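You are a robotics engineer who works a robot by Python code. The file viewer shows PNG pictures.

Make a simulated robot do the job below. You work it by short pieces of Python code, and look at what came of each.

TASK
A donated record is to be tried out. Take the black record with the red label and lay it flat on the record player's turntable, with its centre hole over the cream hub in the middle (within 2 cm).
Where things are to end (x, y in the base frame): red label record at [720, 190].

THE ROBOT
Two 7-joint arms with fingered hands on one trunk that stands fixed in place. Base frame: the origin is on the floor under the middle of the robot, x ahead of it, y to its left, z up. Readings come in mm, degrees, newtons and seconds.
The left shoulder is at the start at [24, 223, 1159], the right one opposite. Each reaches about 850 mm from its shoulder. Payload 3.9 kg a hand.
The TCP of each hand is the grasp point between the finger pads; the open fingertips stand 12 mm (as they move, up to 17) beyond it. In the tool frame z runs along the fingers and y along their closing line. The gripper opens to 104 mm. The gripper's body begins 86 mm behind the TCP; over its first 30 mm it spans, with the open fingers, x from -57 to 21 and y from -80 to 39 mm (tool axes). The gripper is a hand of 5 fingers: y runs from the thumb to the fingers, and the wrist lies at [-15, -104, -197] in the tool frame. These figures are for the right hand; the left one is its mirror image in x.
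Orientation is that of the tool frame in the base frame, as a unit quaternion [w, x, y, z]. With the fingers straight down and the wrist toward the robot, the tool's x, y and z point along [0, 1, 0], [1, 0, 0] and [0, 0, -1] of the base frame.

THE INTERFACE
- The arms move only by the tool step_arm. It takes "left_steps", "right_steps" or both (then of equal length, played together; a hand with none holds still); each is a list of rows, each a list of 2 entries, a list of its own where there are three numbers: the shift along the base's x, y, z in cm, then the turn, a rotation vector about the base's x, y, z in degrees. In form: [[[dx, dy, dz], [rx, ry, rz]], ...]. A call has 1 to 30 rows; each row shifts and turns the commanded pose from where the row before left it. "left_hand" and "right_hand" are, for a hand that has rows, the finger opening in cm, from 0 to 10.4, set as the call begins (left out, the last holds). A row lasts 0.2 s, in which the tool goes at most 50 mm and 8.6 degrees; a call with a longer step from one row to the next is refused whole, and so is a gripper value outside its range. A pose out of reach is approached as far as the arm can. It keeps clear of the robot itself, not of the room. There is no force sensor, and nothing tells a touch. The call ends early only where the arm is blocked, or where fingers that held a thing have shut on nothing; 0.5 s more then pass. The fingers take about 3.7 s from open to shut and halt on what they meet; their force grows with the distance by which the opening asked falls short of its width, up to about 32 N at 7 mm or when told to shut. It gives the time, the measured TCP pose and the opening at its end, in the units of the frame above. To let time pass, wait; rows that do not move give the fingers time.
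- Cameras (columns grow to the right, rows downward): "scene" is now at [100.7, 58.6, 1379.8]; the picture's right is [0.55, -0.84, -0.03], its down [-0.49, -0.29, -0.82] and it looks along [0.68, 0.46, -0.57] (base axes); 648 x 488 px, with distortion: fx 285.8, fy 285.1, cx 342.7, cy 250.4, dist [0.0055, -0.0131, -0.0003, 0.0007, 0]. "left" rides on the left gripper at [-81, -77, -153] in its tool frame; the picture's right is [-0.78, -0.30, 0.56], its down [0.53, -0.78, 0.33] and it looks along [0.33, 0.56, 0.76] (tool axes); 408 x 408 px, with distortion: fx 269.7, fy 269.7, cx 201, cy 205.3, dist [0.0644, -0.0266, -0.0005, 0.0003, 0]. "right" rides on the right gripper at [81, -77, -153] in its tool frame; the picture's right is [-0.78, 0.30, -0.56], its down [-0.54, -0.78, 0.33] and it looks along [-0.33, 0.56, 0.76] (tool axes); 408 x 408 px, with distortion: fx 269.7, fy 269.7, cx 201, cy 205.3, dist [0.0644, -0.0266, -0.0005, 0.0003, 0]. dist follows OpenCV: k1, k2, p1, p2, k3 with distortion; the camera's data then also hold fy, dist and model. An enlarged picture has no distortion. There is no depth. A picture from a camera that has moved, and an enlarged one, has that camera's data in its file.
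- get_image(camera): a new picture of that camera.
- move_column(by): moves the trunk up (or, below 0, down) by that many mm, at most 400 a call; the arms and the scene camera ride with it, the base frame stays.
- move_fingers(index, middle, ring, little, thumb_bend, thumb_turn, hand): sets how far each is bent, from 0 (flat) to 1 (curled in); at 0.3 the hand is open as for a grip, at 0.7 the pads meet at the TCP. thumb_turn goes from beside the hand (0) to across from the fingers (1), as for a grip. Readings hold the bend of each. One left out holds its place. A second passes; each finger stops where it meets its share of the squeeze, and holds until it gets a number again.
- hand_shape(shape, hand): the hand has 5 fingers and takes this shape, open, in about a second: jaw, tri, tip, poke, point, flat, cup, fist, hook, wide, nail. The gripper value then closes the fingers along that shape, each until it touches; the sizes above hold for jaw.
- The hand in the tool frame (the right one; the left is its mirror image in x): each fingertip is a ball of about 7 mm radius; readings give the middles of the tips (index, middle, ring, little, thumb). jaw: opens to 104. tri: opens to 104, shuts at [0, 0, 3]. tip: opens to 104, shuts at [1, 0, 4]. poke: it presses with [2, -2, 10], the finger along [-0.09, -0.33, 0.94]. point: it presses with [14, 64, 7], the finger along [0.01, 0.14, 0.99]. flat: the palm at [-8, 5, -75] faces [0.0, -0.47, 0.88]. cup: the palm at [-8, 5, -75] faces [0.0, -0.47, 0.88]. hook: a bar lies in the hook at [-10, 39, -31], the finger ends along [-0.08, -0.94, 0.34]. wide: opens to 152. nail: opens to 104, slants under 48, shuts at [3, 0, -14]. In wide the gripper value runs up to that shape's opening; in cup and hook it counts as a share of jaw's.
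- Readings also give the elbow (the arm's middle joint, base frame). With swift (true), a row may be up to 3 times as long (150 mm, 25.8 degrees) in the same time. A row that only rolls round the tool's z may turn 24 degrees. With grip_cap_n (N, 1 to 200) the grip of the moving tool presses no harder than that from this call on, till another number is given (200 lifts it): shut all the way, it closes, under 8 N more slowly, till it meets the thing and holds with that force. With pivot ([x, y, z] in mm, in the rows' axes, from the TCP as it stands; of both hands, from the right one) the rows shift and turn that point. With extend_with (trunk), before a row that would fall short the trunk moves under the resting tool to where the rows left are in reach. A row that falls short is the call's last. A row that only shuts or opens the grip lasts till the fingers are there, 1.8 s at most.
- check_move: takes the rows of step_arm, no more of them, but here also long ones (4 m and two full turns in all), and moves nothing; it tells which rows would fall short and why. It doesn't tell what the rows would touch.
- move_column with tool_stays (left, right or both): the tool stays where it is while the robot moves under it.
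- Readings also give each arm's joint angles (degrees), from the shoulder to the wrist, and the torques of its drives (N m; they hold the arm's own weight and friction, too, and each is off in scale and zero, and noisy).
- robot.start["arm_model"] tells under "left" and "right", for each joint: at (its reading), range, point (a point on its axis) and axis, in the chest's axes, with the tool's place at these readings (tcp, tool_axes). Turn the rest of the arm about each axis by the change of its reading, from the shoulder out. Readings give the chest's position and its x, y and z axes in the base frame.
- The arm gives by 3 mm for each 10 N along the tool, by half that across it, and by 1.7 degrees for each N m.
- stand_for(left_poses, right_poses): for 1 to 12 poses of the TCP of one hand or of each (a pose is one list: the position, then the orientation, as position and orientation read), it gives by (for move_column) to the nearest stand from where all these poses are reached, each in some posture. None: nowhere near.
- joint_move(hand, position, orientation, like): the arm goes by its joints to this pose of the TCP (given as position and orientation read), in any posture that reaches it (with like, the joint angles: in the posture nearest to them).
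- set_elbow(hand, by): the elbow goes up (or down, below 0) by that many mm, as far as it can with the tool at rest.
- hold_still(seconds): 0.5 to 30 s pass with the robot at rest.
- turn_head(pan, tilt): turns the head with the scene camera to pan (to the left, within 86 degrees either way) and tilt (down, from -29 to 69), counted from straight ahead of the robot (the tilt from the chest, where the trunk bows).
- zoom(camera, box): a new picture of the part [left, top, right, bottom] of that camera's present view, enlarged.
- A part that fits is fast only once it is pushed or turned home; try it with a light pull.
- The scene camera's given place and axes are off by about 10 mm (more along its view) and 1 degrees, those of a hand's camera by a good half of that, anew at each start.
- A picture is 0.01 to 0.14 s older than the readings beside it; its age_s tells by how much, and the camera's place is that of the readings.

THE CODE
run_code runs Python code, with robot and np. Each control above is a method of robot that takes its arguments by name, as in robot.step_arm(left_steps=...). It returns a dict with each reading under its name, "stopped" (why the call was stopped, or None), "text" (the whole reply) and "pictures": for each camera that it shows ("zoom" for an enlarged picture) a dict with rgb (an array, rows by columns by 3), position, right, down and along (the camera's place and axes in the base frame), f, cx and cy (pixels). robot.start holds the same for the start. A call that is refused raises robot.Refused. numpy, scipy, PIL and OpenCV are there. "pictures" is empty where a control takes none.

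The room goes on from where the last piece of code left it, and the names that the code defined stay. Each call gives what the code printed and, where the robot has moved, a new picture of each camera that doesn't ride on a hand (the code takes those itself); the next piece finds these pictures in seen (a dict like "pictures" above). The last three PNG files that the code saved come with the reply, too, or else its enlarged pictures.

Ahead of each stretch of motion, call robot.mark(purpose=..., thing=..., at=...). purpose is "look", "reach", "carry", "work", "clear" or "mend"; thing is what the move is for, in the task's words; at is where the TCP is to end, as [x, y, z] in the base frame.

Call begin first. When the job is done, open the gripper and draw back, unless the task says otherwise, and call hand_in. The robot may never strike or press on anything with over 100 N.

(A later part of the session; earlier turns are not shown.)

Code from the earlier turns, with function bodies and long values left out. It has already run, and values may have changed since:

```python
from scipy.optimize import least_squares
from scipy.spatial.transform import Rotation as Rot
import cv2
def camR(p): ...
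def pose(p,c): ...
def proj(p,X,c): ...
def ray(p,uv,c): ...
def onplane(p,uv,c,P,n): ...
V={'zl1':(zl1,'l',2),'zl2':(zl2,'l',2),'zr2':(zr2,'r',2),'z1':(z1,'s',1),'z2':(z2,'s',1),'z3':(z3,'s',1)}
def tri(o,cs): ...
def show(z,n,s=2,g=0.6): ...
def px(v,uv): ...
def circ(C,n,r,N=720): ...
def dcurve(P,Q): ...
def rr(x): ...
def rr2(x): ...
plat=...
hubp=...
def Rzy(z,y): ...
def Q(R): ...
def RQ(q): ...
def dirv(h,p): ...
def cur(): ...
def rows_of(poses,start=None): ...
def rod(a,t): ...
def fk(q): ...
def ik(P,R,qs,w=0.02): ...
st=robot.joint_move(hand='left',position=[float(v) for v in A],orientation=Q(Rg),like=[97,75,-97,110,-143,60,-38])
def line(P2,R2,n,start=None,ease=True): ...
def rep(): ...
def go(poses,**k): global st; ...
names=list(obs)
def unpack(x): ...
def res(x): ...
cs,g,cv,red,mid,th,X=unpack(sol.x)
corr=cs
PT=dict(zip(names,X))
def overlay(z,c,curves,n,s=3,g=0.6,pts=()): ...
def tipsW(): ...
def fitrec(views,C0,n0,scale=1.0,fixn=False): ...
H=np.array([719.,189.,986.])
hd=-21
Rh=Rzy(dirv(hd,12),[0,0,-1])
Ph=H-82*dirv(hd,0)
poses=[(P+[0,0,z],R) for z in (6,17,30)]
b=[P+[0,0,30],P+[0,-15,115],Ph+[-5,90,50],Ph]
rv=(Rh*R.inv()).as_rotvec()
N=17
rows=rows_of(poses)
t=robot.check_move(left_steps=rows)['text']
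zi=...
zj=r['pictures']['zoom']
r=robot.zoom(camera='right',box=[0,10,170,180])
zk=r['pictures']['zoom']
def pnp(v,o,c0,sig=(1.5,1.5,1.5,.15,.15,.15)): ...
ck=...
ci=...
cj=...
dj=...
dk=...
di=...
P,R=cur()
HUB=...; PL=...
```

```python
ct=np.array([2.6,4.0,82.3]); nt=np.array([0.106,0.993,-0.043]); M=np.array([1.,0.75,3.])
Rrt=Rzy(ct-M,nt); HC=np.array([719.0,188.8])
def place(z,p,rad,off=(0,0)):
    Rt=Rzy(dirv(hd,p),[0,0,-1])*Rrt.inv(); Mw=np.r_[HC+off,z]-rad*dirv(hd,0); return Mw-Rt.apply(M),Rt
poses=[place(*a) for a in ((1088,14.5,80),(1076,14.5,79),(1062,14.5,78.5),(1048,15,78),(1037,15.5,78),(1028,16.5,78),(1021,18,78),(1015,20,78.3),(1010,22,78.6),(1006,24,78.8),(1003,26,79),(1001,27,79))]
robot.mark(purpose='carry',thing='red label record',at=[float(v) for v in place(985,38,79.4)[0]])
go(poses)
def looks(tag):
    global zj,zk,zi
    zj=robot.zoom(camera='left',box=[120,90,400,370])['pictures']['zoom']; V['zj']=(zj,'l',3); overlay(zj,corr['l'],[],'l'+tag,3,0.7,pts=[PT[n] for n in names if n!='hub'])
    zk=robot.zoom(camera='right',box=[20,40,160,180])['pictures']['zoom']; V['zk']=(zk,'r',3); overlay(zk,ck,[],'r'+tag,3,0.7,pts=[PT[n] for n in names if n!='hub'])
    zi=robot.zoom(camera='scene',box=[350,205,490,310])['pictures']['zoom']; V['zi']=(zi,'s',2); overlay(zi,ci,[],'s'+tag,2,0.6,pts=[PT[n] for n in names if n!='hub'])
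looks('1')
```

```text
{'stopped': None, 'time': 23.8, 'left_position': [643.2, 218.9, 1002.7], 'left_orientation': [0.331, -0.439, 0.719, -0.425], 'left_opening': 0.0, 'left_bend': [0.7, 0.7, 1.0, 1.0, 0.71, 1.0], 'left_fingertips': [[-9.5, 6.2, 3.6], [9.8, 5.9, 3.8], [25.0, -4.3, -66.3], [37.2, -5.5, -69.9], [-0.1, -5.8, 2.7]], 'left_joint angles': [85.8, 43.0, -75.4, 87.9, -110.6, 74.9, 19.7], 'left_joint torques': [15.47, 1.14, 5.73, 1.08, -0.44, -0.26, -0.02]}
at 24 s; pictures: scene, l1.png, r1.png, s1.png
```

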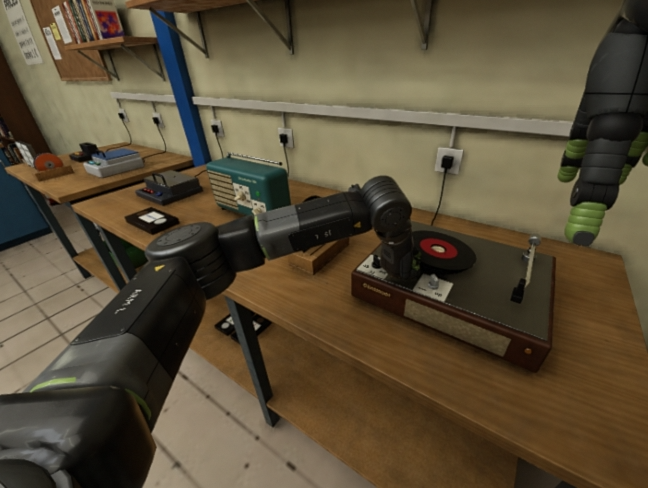

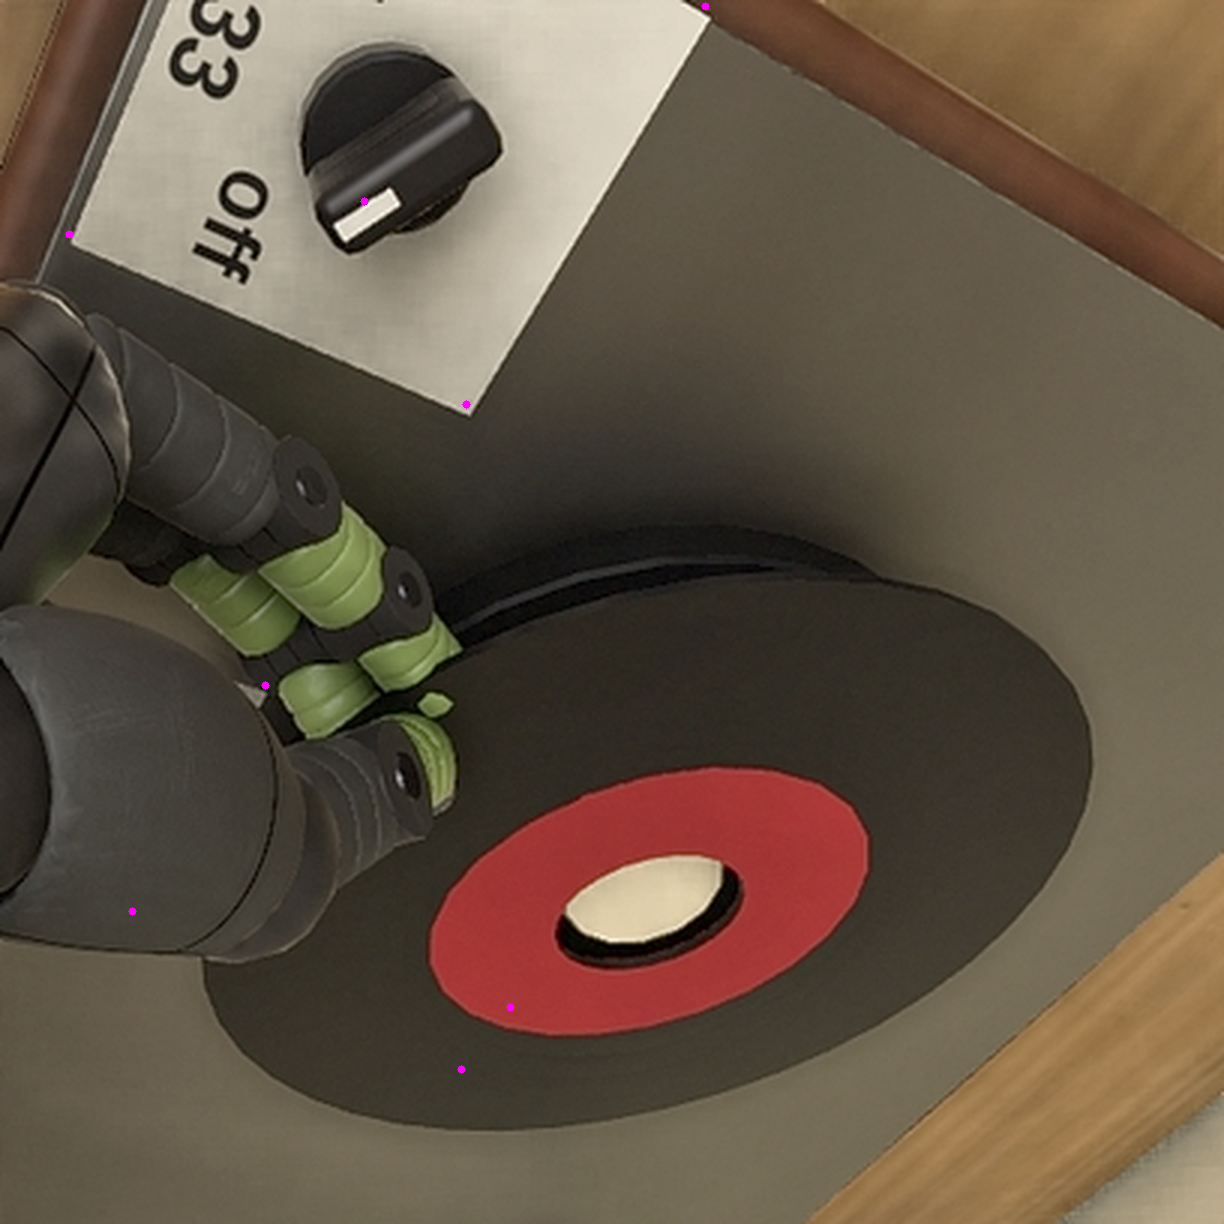

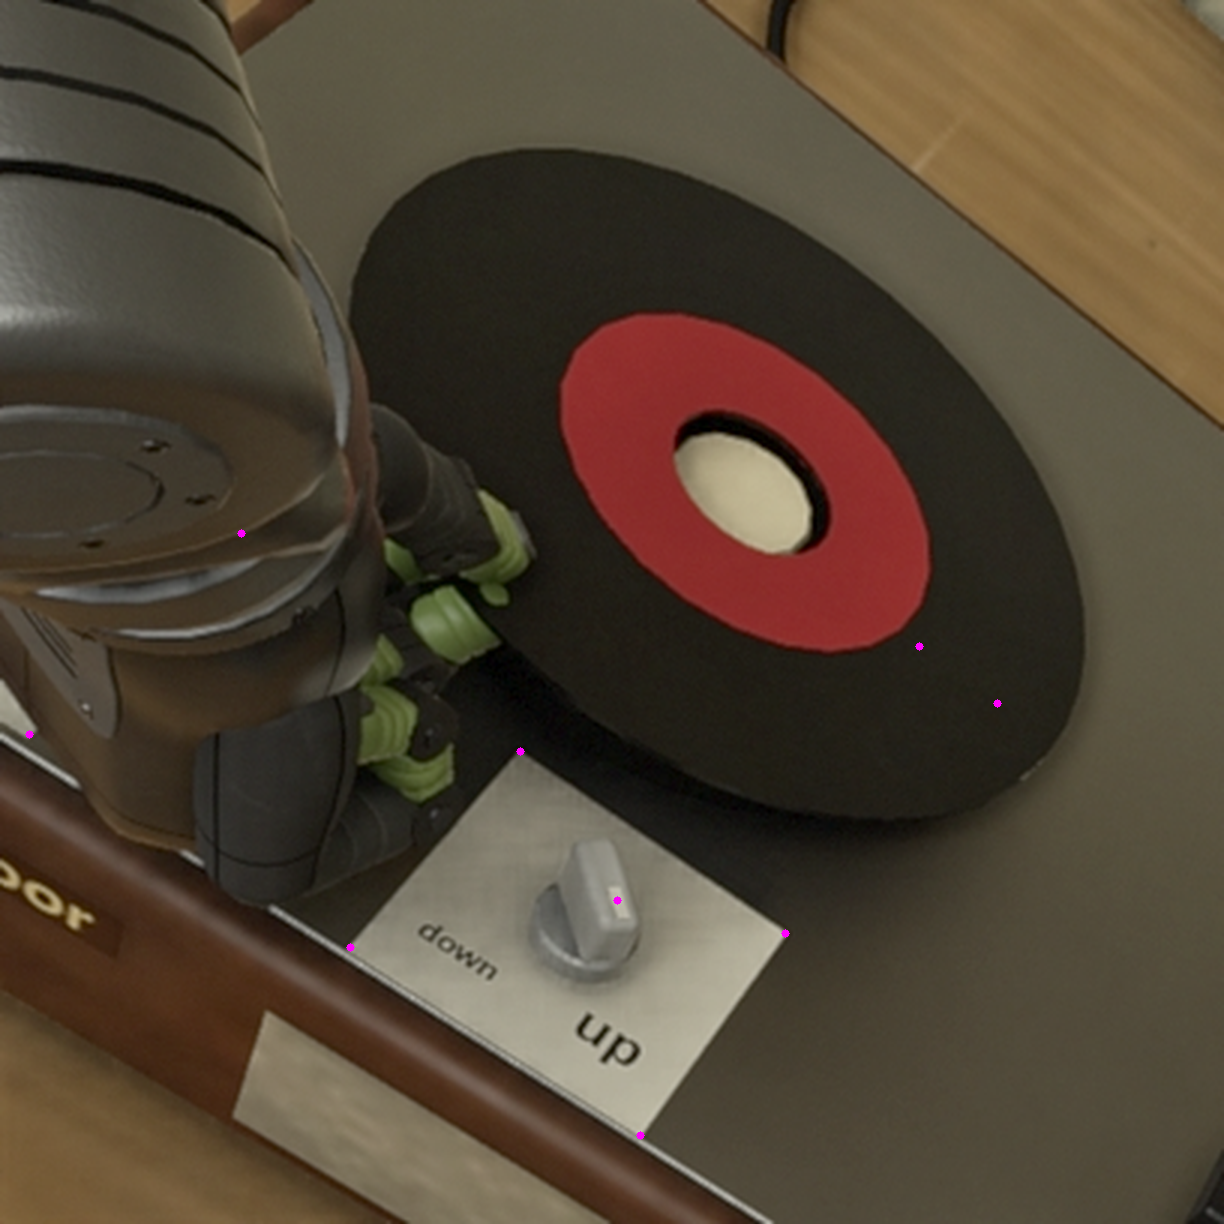

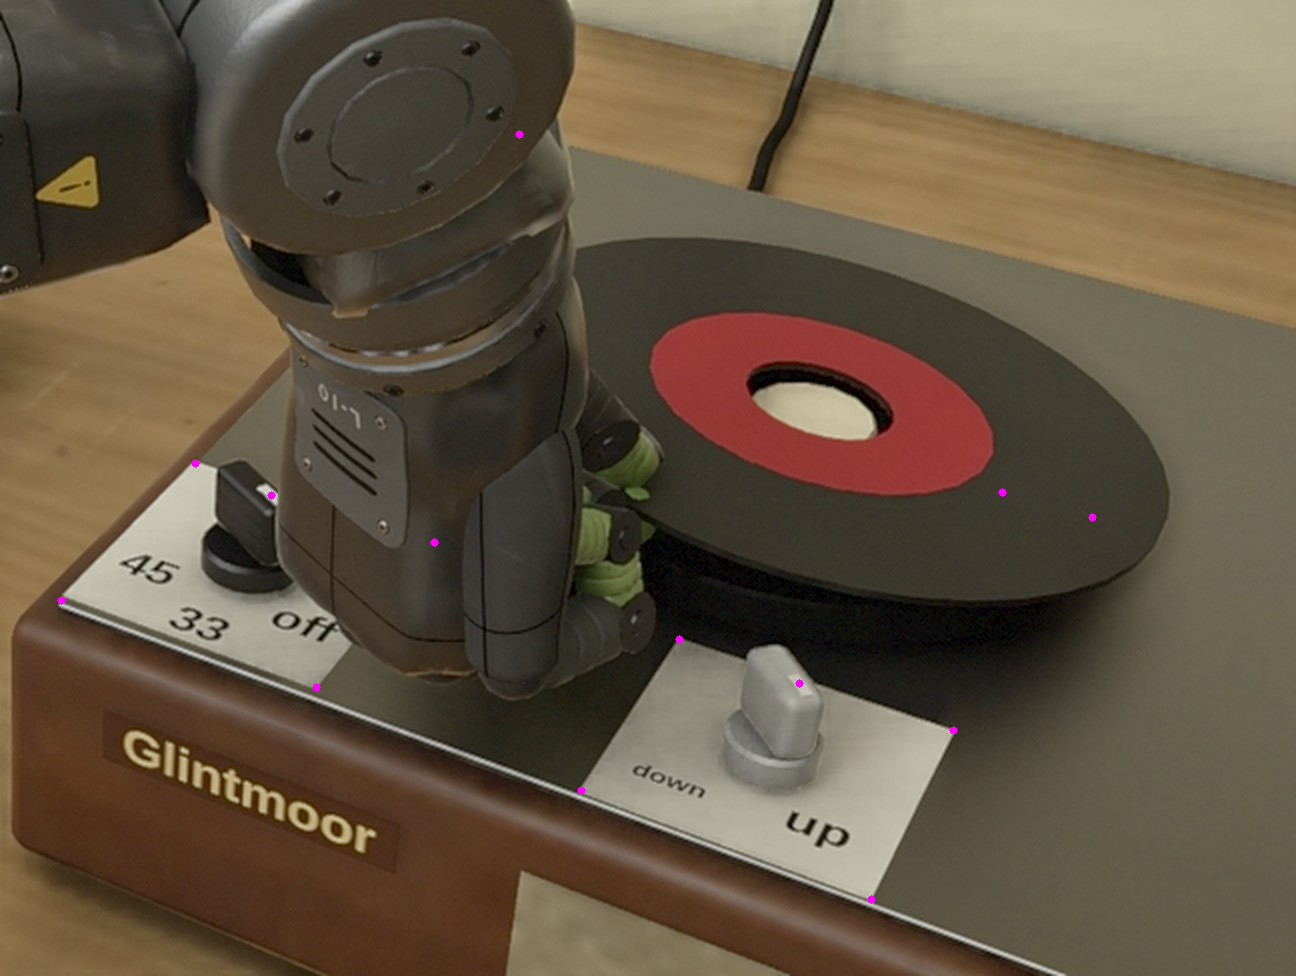

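```python
cj=pnp('zj',{'sfl':(711,18),'sfr':(471,416),'snr':(71,242),'knob1':(367,215),'cfl':(269,692)},corr['l'])
from scipy import ndimage as ndi
def redcont(v):
    z,k,s=V[v]; a=cv2.resize(z['rgb'],None,fx=s,fy=s,interpolation=cv2.INTER_CUBIC).astype(float)
    d=cv2.GaussianBlur(a[...,0]-1.15*a[...,1],(0,0),1.0); m=(a[...,0]>2.2*a[...,1])&(a[...,0]>60)
    l,n=ndi.label(m); best=None
    u=((proj(z,np.r_[HC,985],corr[k])+.5)*s)[0]
    big=[i for i in range(1,n+1) if (l==i).sum()>3000] if n<50 else list(np.where(np.bincount(l.ravel())>3000)[0][1:])
    i=min(big,key=lambda i:np.linalg.norm(np.array(ndi.center_of_mass(l==i))[::-1]-u))
    m=(d>0.5*np.median(d[l==i]))&ndi.binary_dilation(l==i,iterations=6)
    cs_,_=cv2.findContours(m.astype(np.uint8),cv2.RETR_CCOMP,cv2.CHAIN_APPROX_NONE); cs_=sorted(cs_,key=len)[::-1]
    return {'lab':cs_[0][::25,0].astype(float),'hol':cs_[1][::15,0].astype(float)}
dj=redcont('zj');dk=redcont('zk');di=redcont('zi')
dj['rim']=[(520,640),(680,590),(850,580),(980,610),(1070,690),(1092,770),(1050,880),(900,1010),(700,1102),(500,1130),(320,1100),(215,1010)]
dk['rim']=[(352,290),(420,183),(550,148),(720,188),(900,310),(1030,470),(1085,640),(1030,772),(880,818)]
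di['rim']=[(670,237),(850,260),(1030,335),(1168,490),(1110,575),(950,600),(750,560)]
P,R=cur()
for views in ([('zj',cj,dj)],[('zk',ck,dk),('zi',ci,di)],[('zj',cj,dj),('zk',ck,dk),('zi',ci,di)]):
    Cc,n,e=fitrec(views,np.r_[HC,992],[0.1,0,1]); print(Cc,n,e)
R1,t1=pose(zj,corr['l']);R2,t2=pose(zj,cj); tw=(tipsW()-t1)@R1.T@R2+t2; print(tw,'TCP by camera',(P-t1)@R1.T@R2+t2,'asked',poses[-1][0])
tt=tw[[0,1,4]]-Cc; print('tips depth',red[5]-np.linalg.norm(tt-np.outer(tt@n,n),axis=1),'off plane',tt@n,'radius',np.linalg.norm(tw[:,:2]-HC,axis=1))
hp={'zj':[(570,921),(600,939),(640,943),(685,928),(715,900),(724,875)],'zk':[(680,447),(715,432),(760,446),(795,477),(813,515),(803,545)],'zi':[(760,390),(805,381),(850,394),(877,422)]}
cc={'zj':cj,'zk':ck,'zi':ci}
s=least_squares(lambda x:np.concatenate([dcurve(px(v,p),proj(V[v][0],circ(x[:3],[0,0,1],HUB[3],240),cc[v])) for v,p in hp.items()]),HUB[:3]);print('hub',s.x,np.std(s.fun))
```

```text
zj [-0.354 -1.776  0.325  0.023  0.067  0.086] 0.7935630603706532
[719.703 187.393 991.72 ] [ 0.084 -0.095  0.992] 0.3955375583364736
[718.951 187.003 992.724] [ 0.084 -0.098  0.992] 0.44605657130894133
[719.85  187.313 991.836] [ 0.082 -0.096  0.992] 0.537750409613945
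[[ 646.883  228.963  995.362]
 [ 639.536  211.2    993.596]
 [ 577.611  217.222 1030.719]
 [ 570.159  206.934 1032.079]
 [ 646.623  217.645 1005.61 ]] TCP by camera [ 642.254  219.88  1001.504] asked [ 643.329  218.776 1003.027]
tips depth [2.873 3.208 6.409] off plane [-6.454 -7.106  4.775] radius [ 82.546  82.56  144.217 149.942  77.913]
hub [719.964 188.552 985.222] 0.813834026879898
at 24 s; pictures: none, as the robot has not moved
```

```python
P,R=cur(); Mw=P+R.apply(M); fw=dirv(hd,0); lf=np.array([-fw[1],fw[0],0])
def about(Mw,R,d,pitch,roll=0):
    R2=Rot.from_rotvec(fw*roll,degrees=True)*Rot.from_rotvec(lf*pitch,degrees=True)*R
    return Mw+np.array(d)-R2.apply(M),R2
go([about(Mw,R,[-0.6*a,1.4*a,-z],p,-3.5*a) for a,z,p in ((.4,2,2),(.8,4.5,4),(1,7.5,6),(1,10,7),(1,12,8),(1,13,8))])
looks('2')
```

```text
{'stopped': None, 'time': 25.6, 'left_position': [642.6, 219.6, 991.8], 'left_orientation': [0.277, -0.47, 0.738, -0.396], 'left_opening': 0.0, 'left_bend': [0.7, 0.7, 1.0, 1.0, 0.72, 1.0], 'left_fingertips': [[-9.7, 7.0, 3.6], [10.1, 6.9, 5.3], [25.0, -4.3, -66.3], [37.2, -5.5, -69.9], [-0.1, -5.8, 2.7]], 'left_joint angles': [86.8, 39.8, -75.2, 80.5, -104.2, 80.4, 15.2], 'left_joint torques': [15.99, 0.1, 5.25, 0.93, -0.2, -0.02, -0.04]}
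at 26 s; pictures: scene, l2.png, r2.png, s2.png
```

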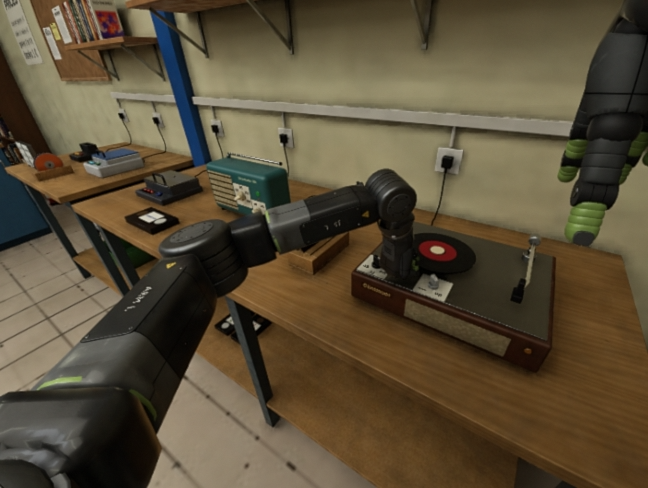

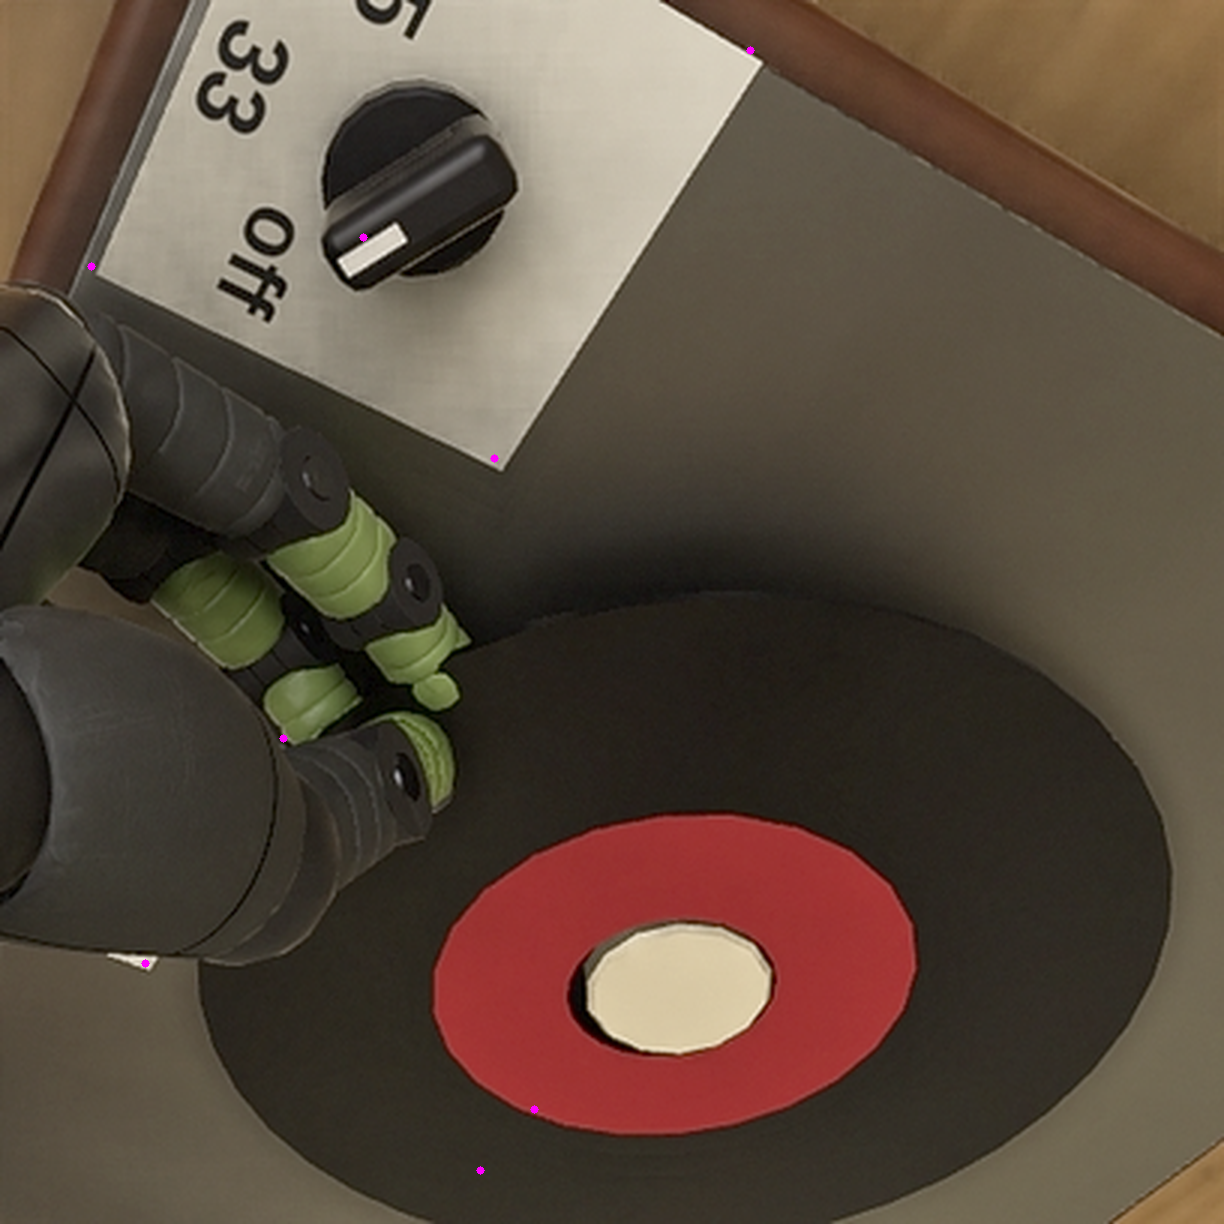

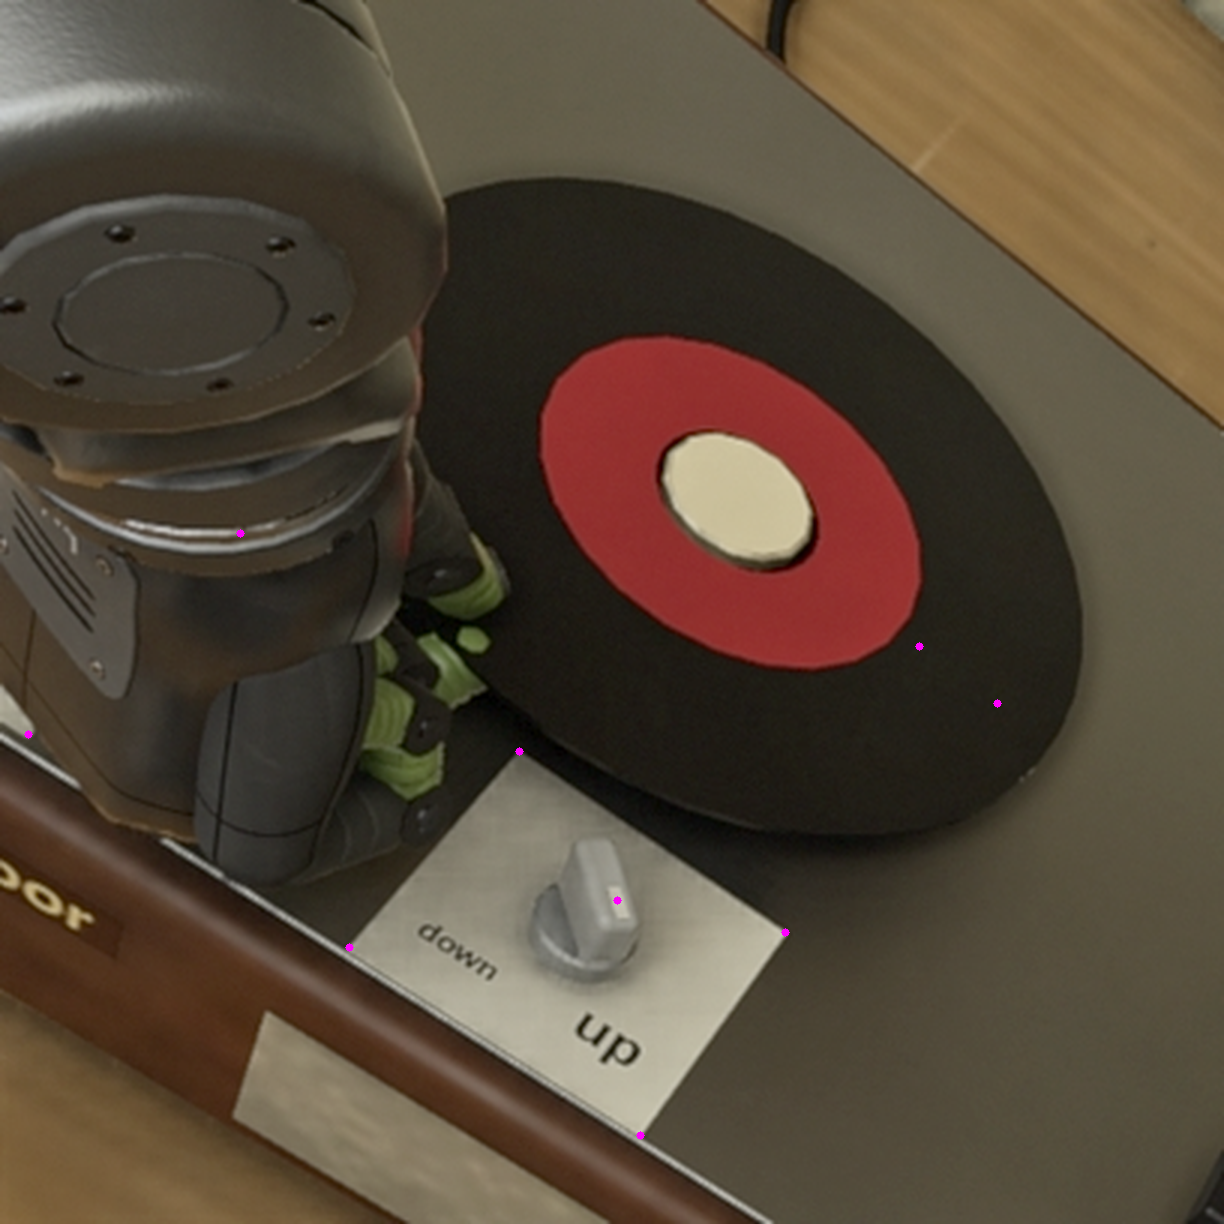

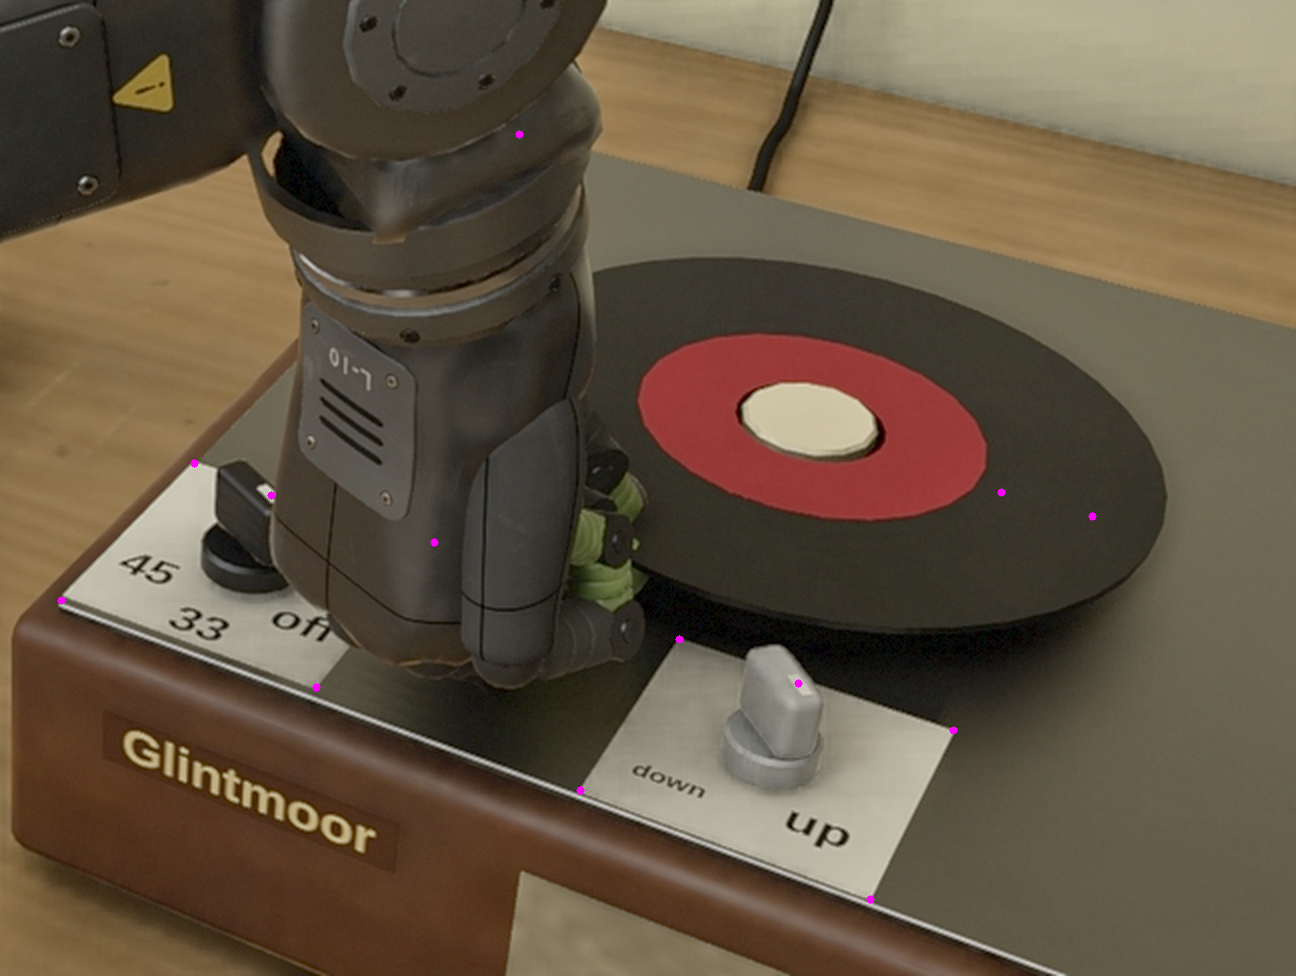

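```python
cj=pnp('zj',{'sfl':(763,62),'sfr':(502,471),'snr':(96,273),'knob1':(372,251),'cfr':(151,970)},corr['l'])
dj=redcont('zj');dk=redcont('zk');di=redcont('zi')
dj['rim']=[(720,590),(900,614),(1080,700),(1171,880),(1120,1030),(950,1172),(300,1158),(210,1030)]
dk['rim']=[(560,177),(720,210),(900,322),(1030,480),(1082,640),(1030,772),(880,833)]
di['rim']=[(700,257),(850,274),(1030,343),(1166,495),(1110,585),(900,628)]
P,R=cur()
Cc,n,e=fitrec([('zj',cj,dj),('zk',ck,dk),('zi',ci,di)],np.r_[HC,986],[0.02,0,1]); print(Cc,n,e)
R1,t1=pose(zj,corr['l']);R2,t2=pose(zj,cj); tw=(tipsW()-t1)@R1.T@R2+t2; print(tw,'TCP by camera',(P-t1)@R1.T@R2+t2)
tt=tw[[0,1,4]]-Cc; print('tips depth',red[5]-np.linalg.norm(tt-np.outer(tt@n,n),axis=1),'off plane',tt@n,'radius',np.linalg.norm(tw[:,:2]-HC,axis=1)); print(R.as_matrix())
```

```text
zj [-0.881 -2.081  0.714  0.092  0.076  0.104] 0.8676908248923616
[717.942 188.019 985.617] [ 0.024 -0.03   0.999] 0.6362720723467324
[[ 644.439  229.637  982.902]
 [ 637.83   210.955  981.406]
 [ 581.191  217.886 1028.502]
 [ 574.028  207.61  1031.018]
 [ 645.956  218.061  993.879]] TCP by camera [641.045 220.247 990.408]
tips depth [2.4   3.559 8.476] off plane [-5.747 -6.844  5.605] radius [ 85.012  84.14  140.845 146.187  78.687]
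[[-0.404 -0.475  0.782]
 [-0.914  0.244 -0.324]
 [-0.037 -0.846 -0.532]]
at 26 s; pictures: none, as the robot has not moved
```

```python
P,R=cur(); Mw=P+R.apply(M)
robot.mark(purpose='clear',thing='red label record',at=[float(v) for v in P-20*fw])
go([about(Mw,R,-b*fw+[0,0,-z],p) for b,z,p in ((0,0,1.5),(0,0,3),(0.5,0.3,4),(2,0.8,4.5),(5,1,5),(9,1,5),(14,0.5,5),(20,0,5))],left_hand=1.4)
looks('3')
```

```text
{'stopped': None, 'time': 27.7, 'left_position': [624.9, 226.0, 995.0], 'left_orientation': [0.253, -0.48, 0.757, -0.363], 'left_opening': 13.6, 'left_bend': [0.64, 0.64, 0.95, 0.97, 0.64, 1.0], 'left_fingertips': [[-9.0, 14.4, 4.1], [8.8, 14.4, 3.2], [24.8, -6.9, -56.2], [36.5, -8.1, -62.2], [0.8, -15.2, 3.2]], 'left_joint angles': [88.5, 39.8, -75.5, 80.2, -101.4, 86.3, 14.7], 'left_joint torques': [12.7, 0.86, 3.27, 0.63, 0.29, 0.7, -0.06]}
at 28 s; pictures: scene, l3.png, r3.png, s3.png
```

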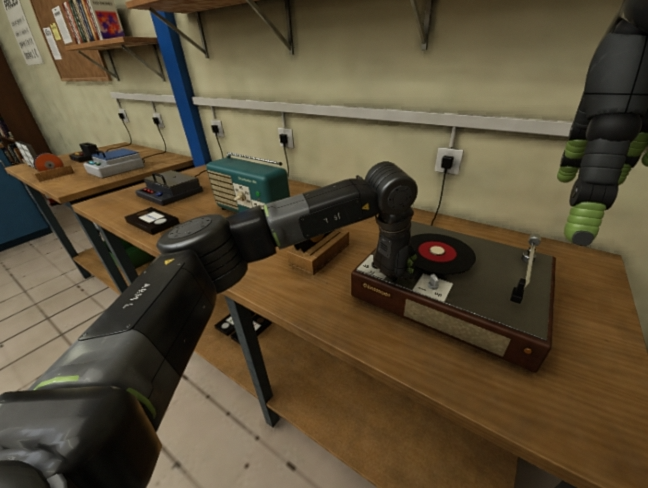

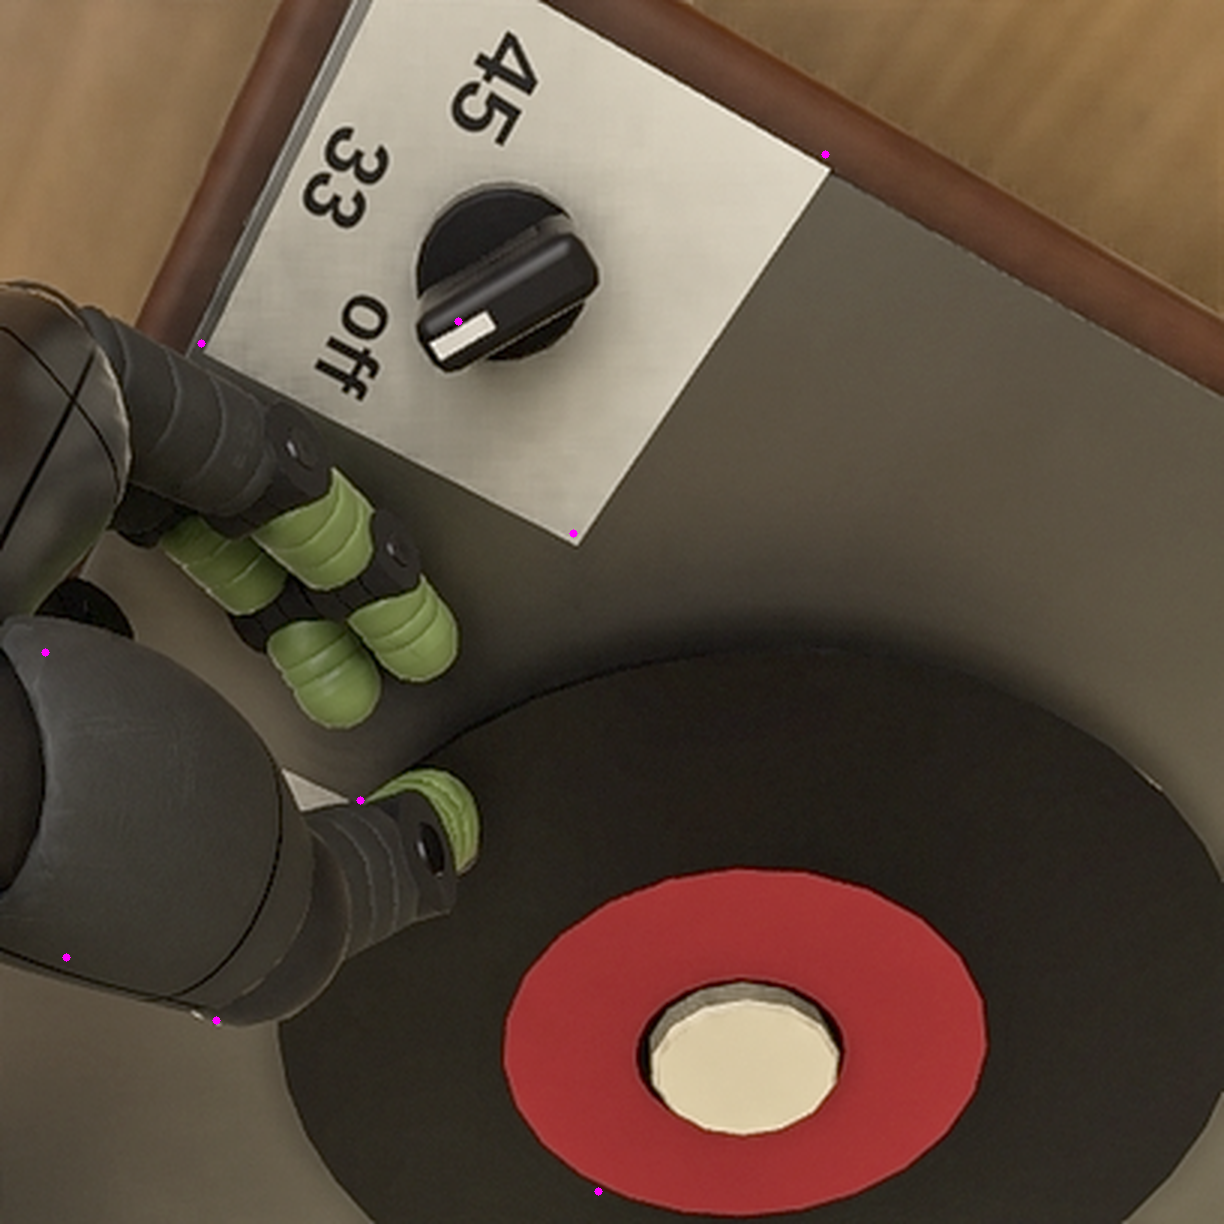

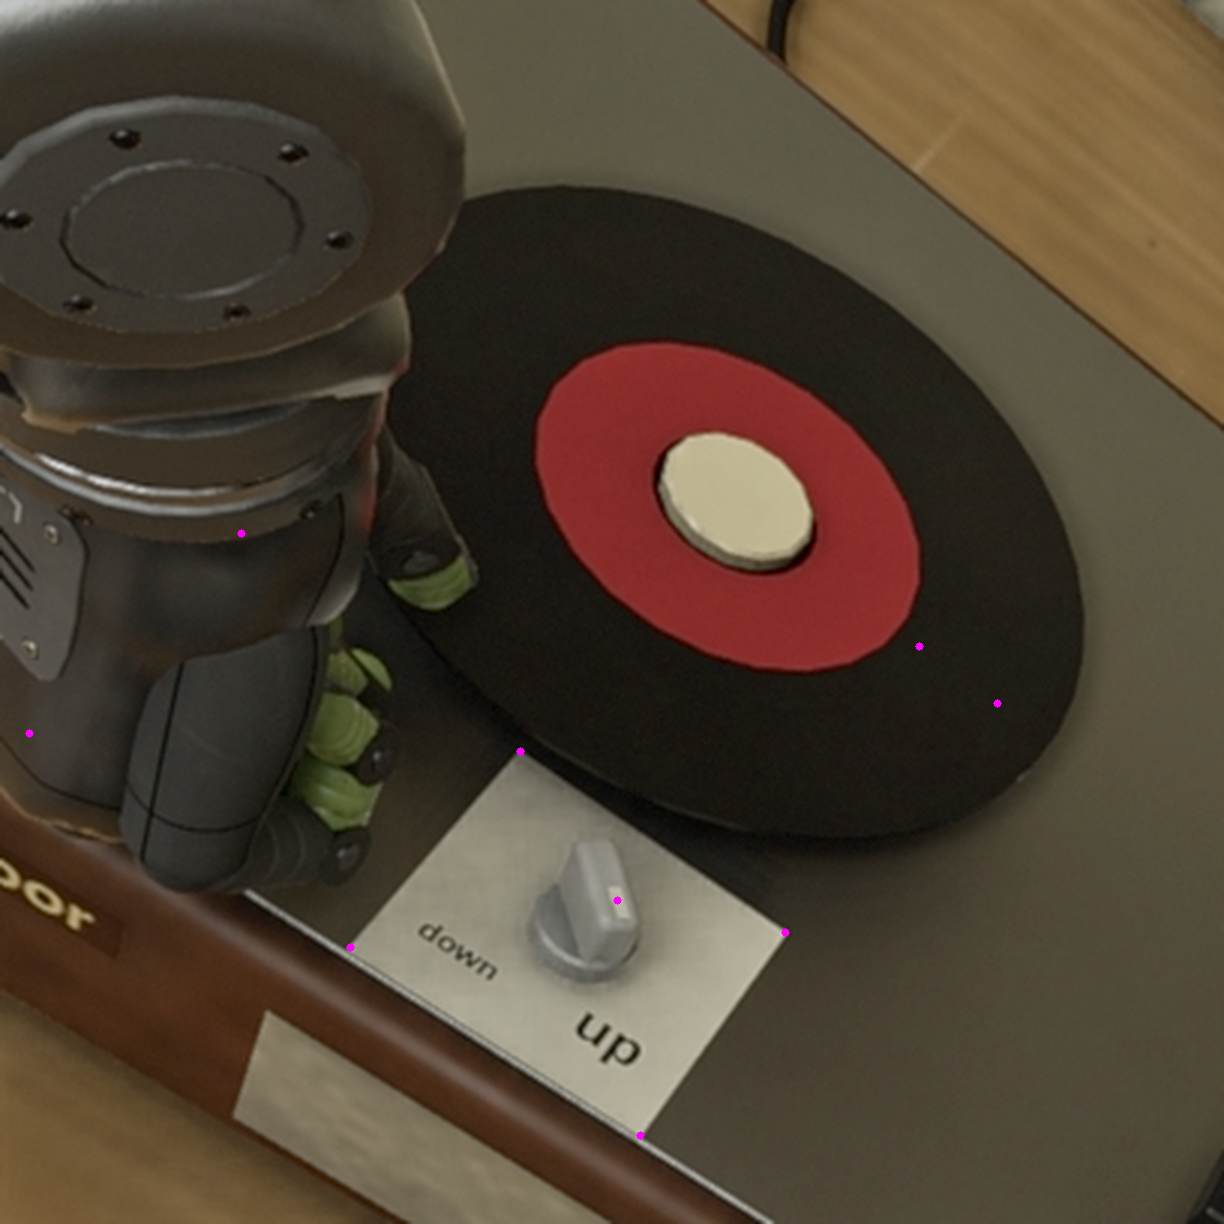

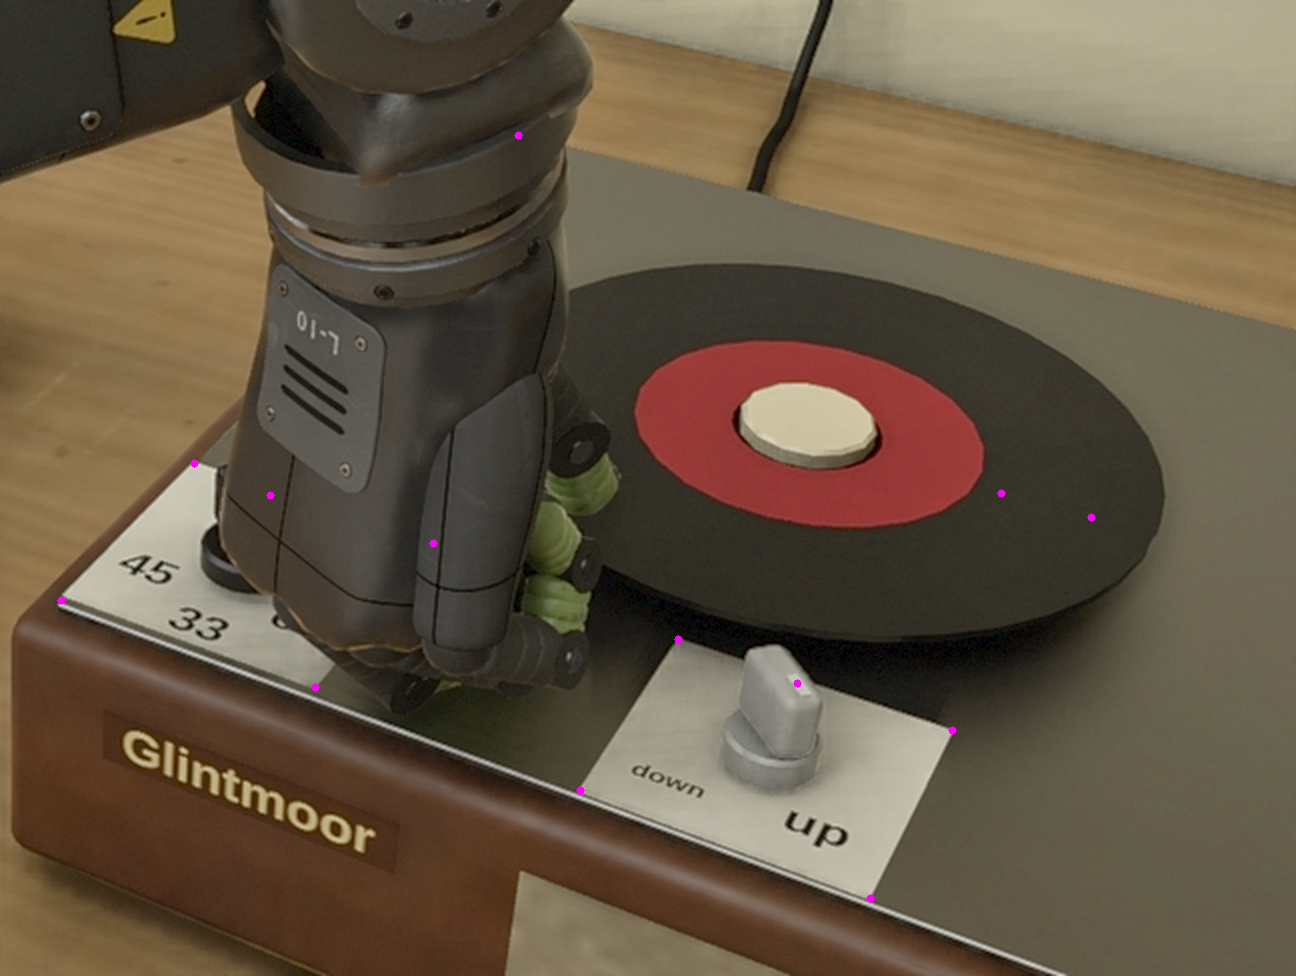

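```python
P,R=cur(); Mw=P+R.apply(M)
poses=[about(Mw,R,-b*fw+[0,0,z],p) for b,z,p in ((2,6,0),(6,17,0),(13,33,-1),(22,52,-3),(34,72,-6),(47,91,-9),(61,108,-12),(75,122,-15),(88,133,-18),(99,141,-20),(108,146,-22),(115,149,-23),(119,150,-24))]
robot.mark(purpose='clear',thing='red label record',at=[float(v) for v in poses[-1][0]])
t=robot.check_move(left_steps=rows_of(poses))['text']; print(t)
if 'every row is in reach' in t:
    go(poses,left_hand=10.4)
    zk=robot.zoom(camera='right',box=[20,40,160,180])['pictures']['zoom']; V['zk']=(zk,'r',3)
    zi=robot.zoom(camera='scene',box=[350,205,490,310])['pictures']['zoom']; V['zi']=(zi,'s',2)
    print(fitrec([('zk',ck,redcont('zk')),('zi',ci,redcont('zi'))],np.r_[HC,983],[0.01,0,1]))
    show(zi,'f1',1.5,0.7)
    show(robot.zoom(camera='scene',box=[340,190,570,390])['pictures']['zoom'],'f2',1.5,0.7)
    show(robot.zoom(camera='scene',box=[270,180,370,280])['pictures']['zoom'],'f3',1,0.7)
```

```text
every row is in reach
left fingertips at the last pose, as now bent (base frame): [[517.0, 279.0, 1126.0], [510.0, 263.0, 1125.0], [454.0, 267.0, 1159.0], [444.0, 258.0, 1160.0], [518.0, 267.0, 1154.0]]
{'stopped': None, 'time': 31.1, 'left_position': [512.4, 268.7, 1140.9], 'left_orientation': [0.357, -0.419, 0.665, -0.504], 'left_opening': 99.2, 'left_bend': [0.32, 0.3, 0.95, 0.97, 0.13, 0.97], 'left_fingertips': [[-9.5, 55.0, 3.7], [9.2, 59.5, 3.9], [24.8, -6.9, -56.2], [36.5, -8.1, -62.2], [0.1, -59.0, 1.6]], 'left_joint angles': [93.1, 68.1, -64.4, 117.7, -97.7, 78.6, 25.6], 'left_joint torques': [9.95, -0.7, 5.27, -1.26, -0.51, -0.63, -0.05]}
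(array([718.73 , 187.925, 983.285]), array([-0.004, -0.   ,  1.   ]), np.float64(1.092517520419424))
at 31 s; pictures: scene, f1.png, f2.png, f3.png
```

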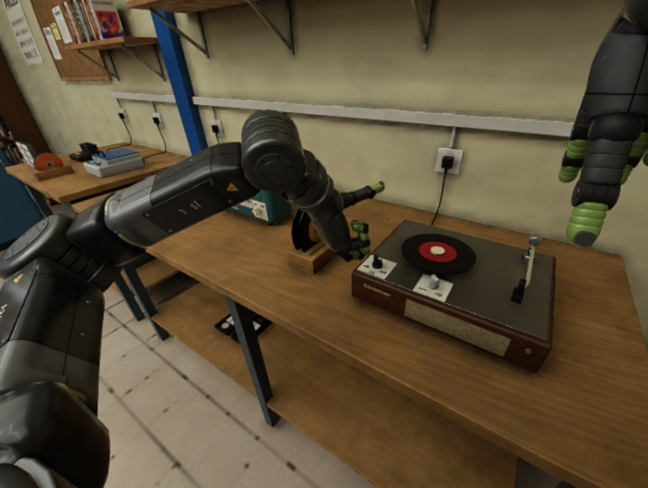

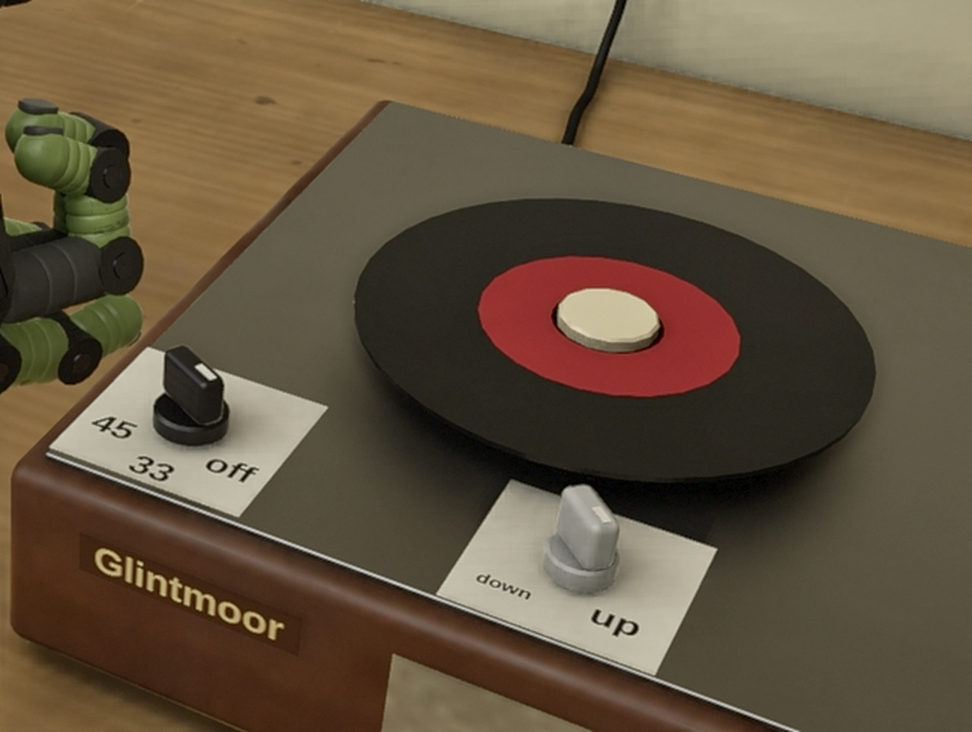

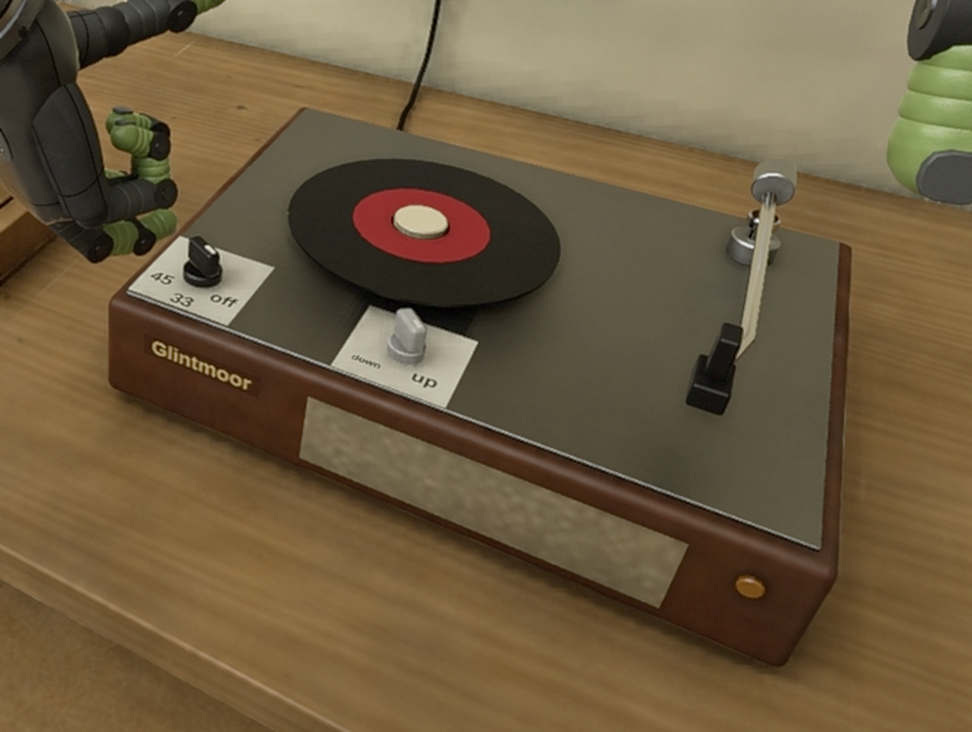

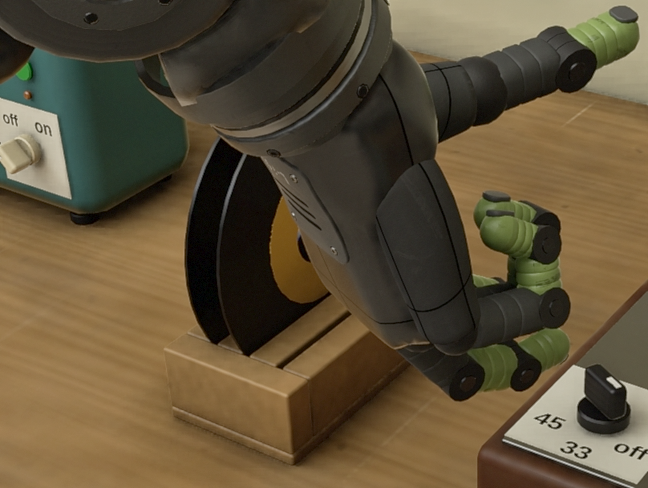

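Request:
hand_in()

```text
Handed in.
```

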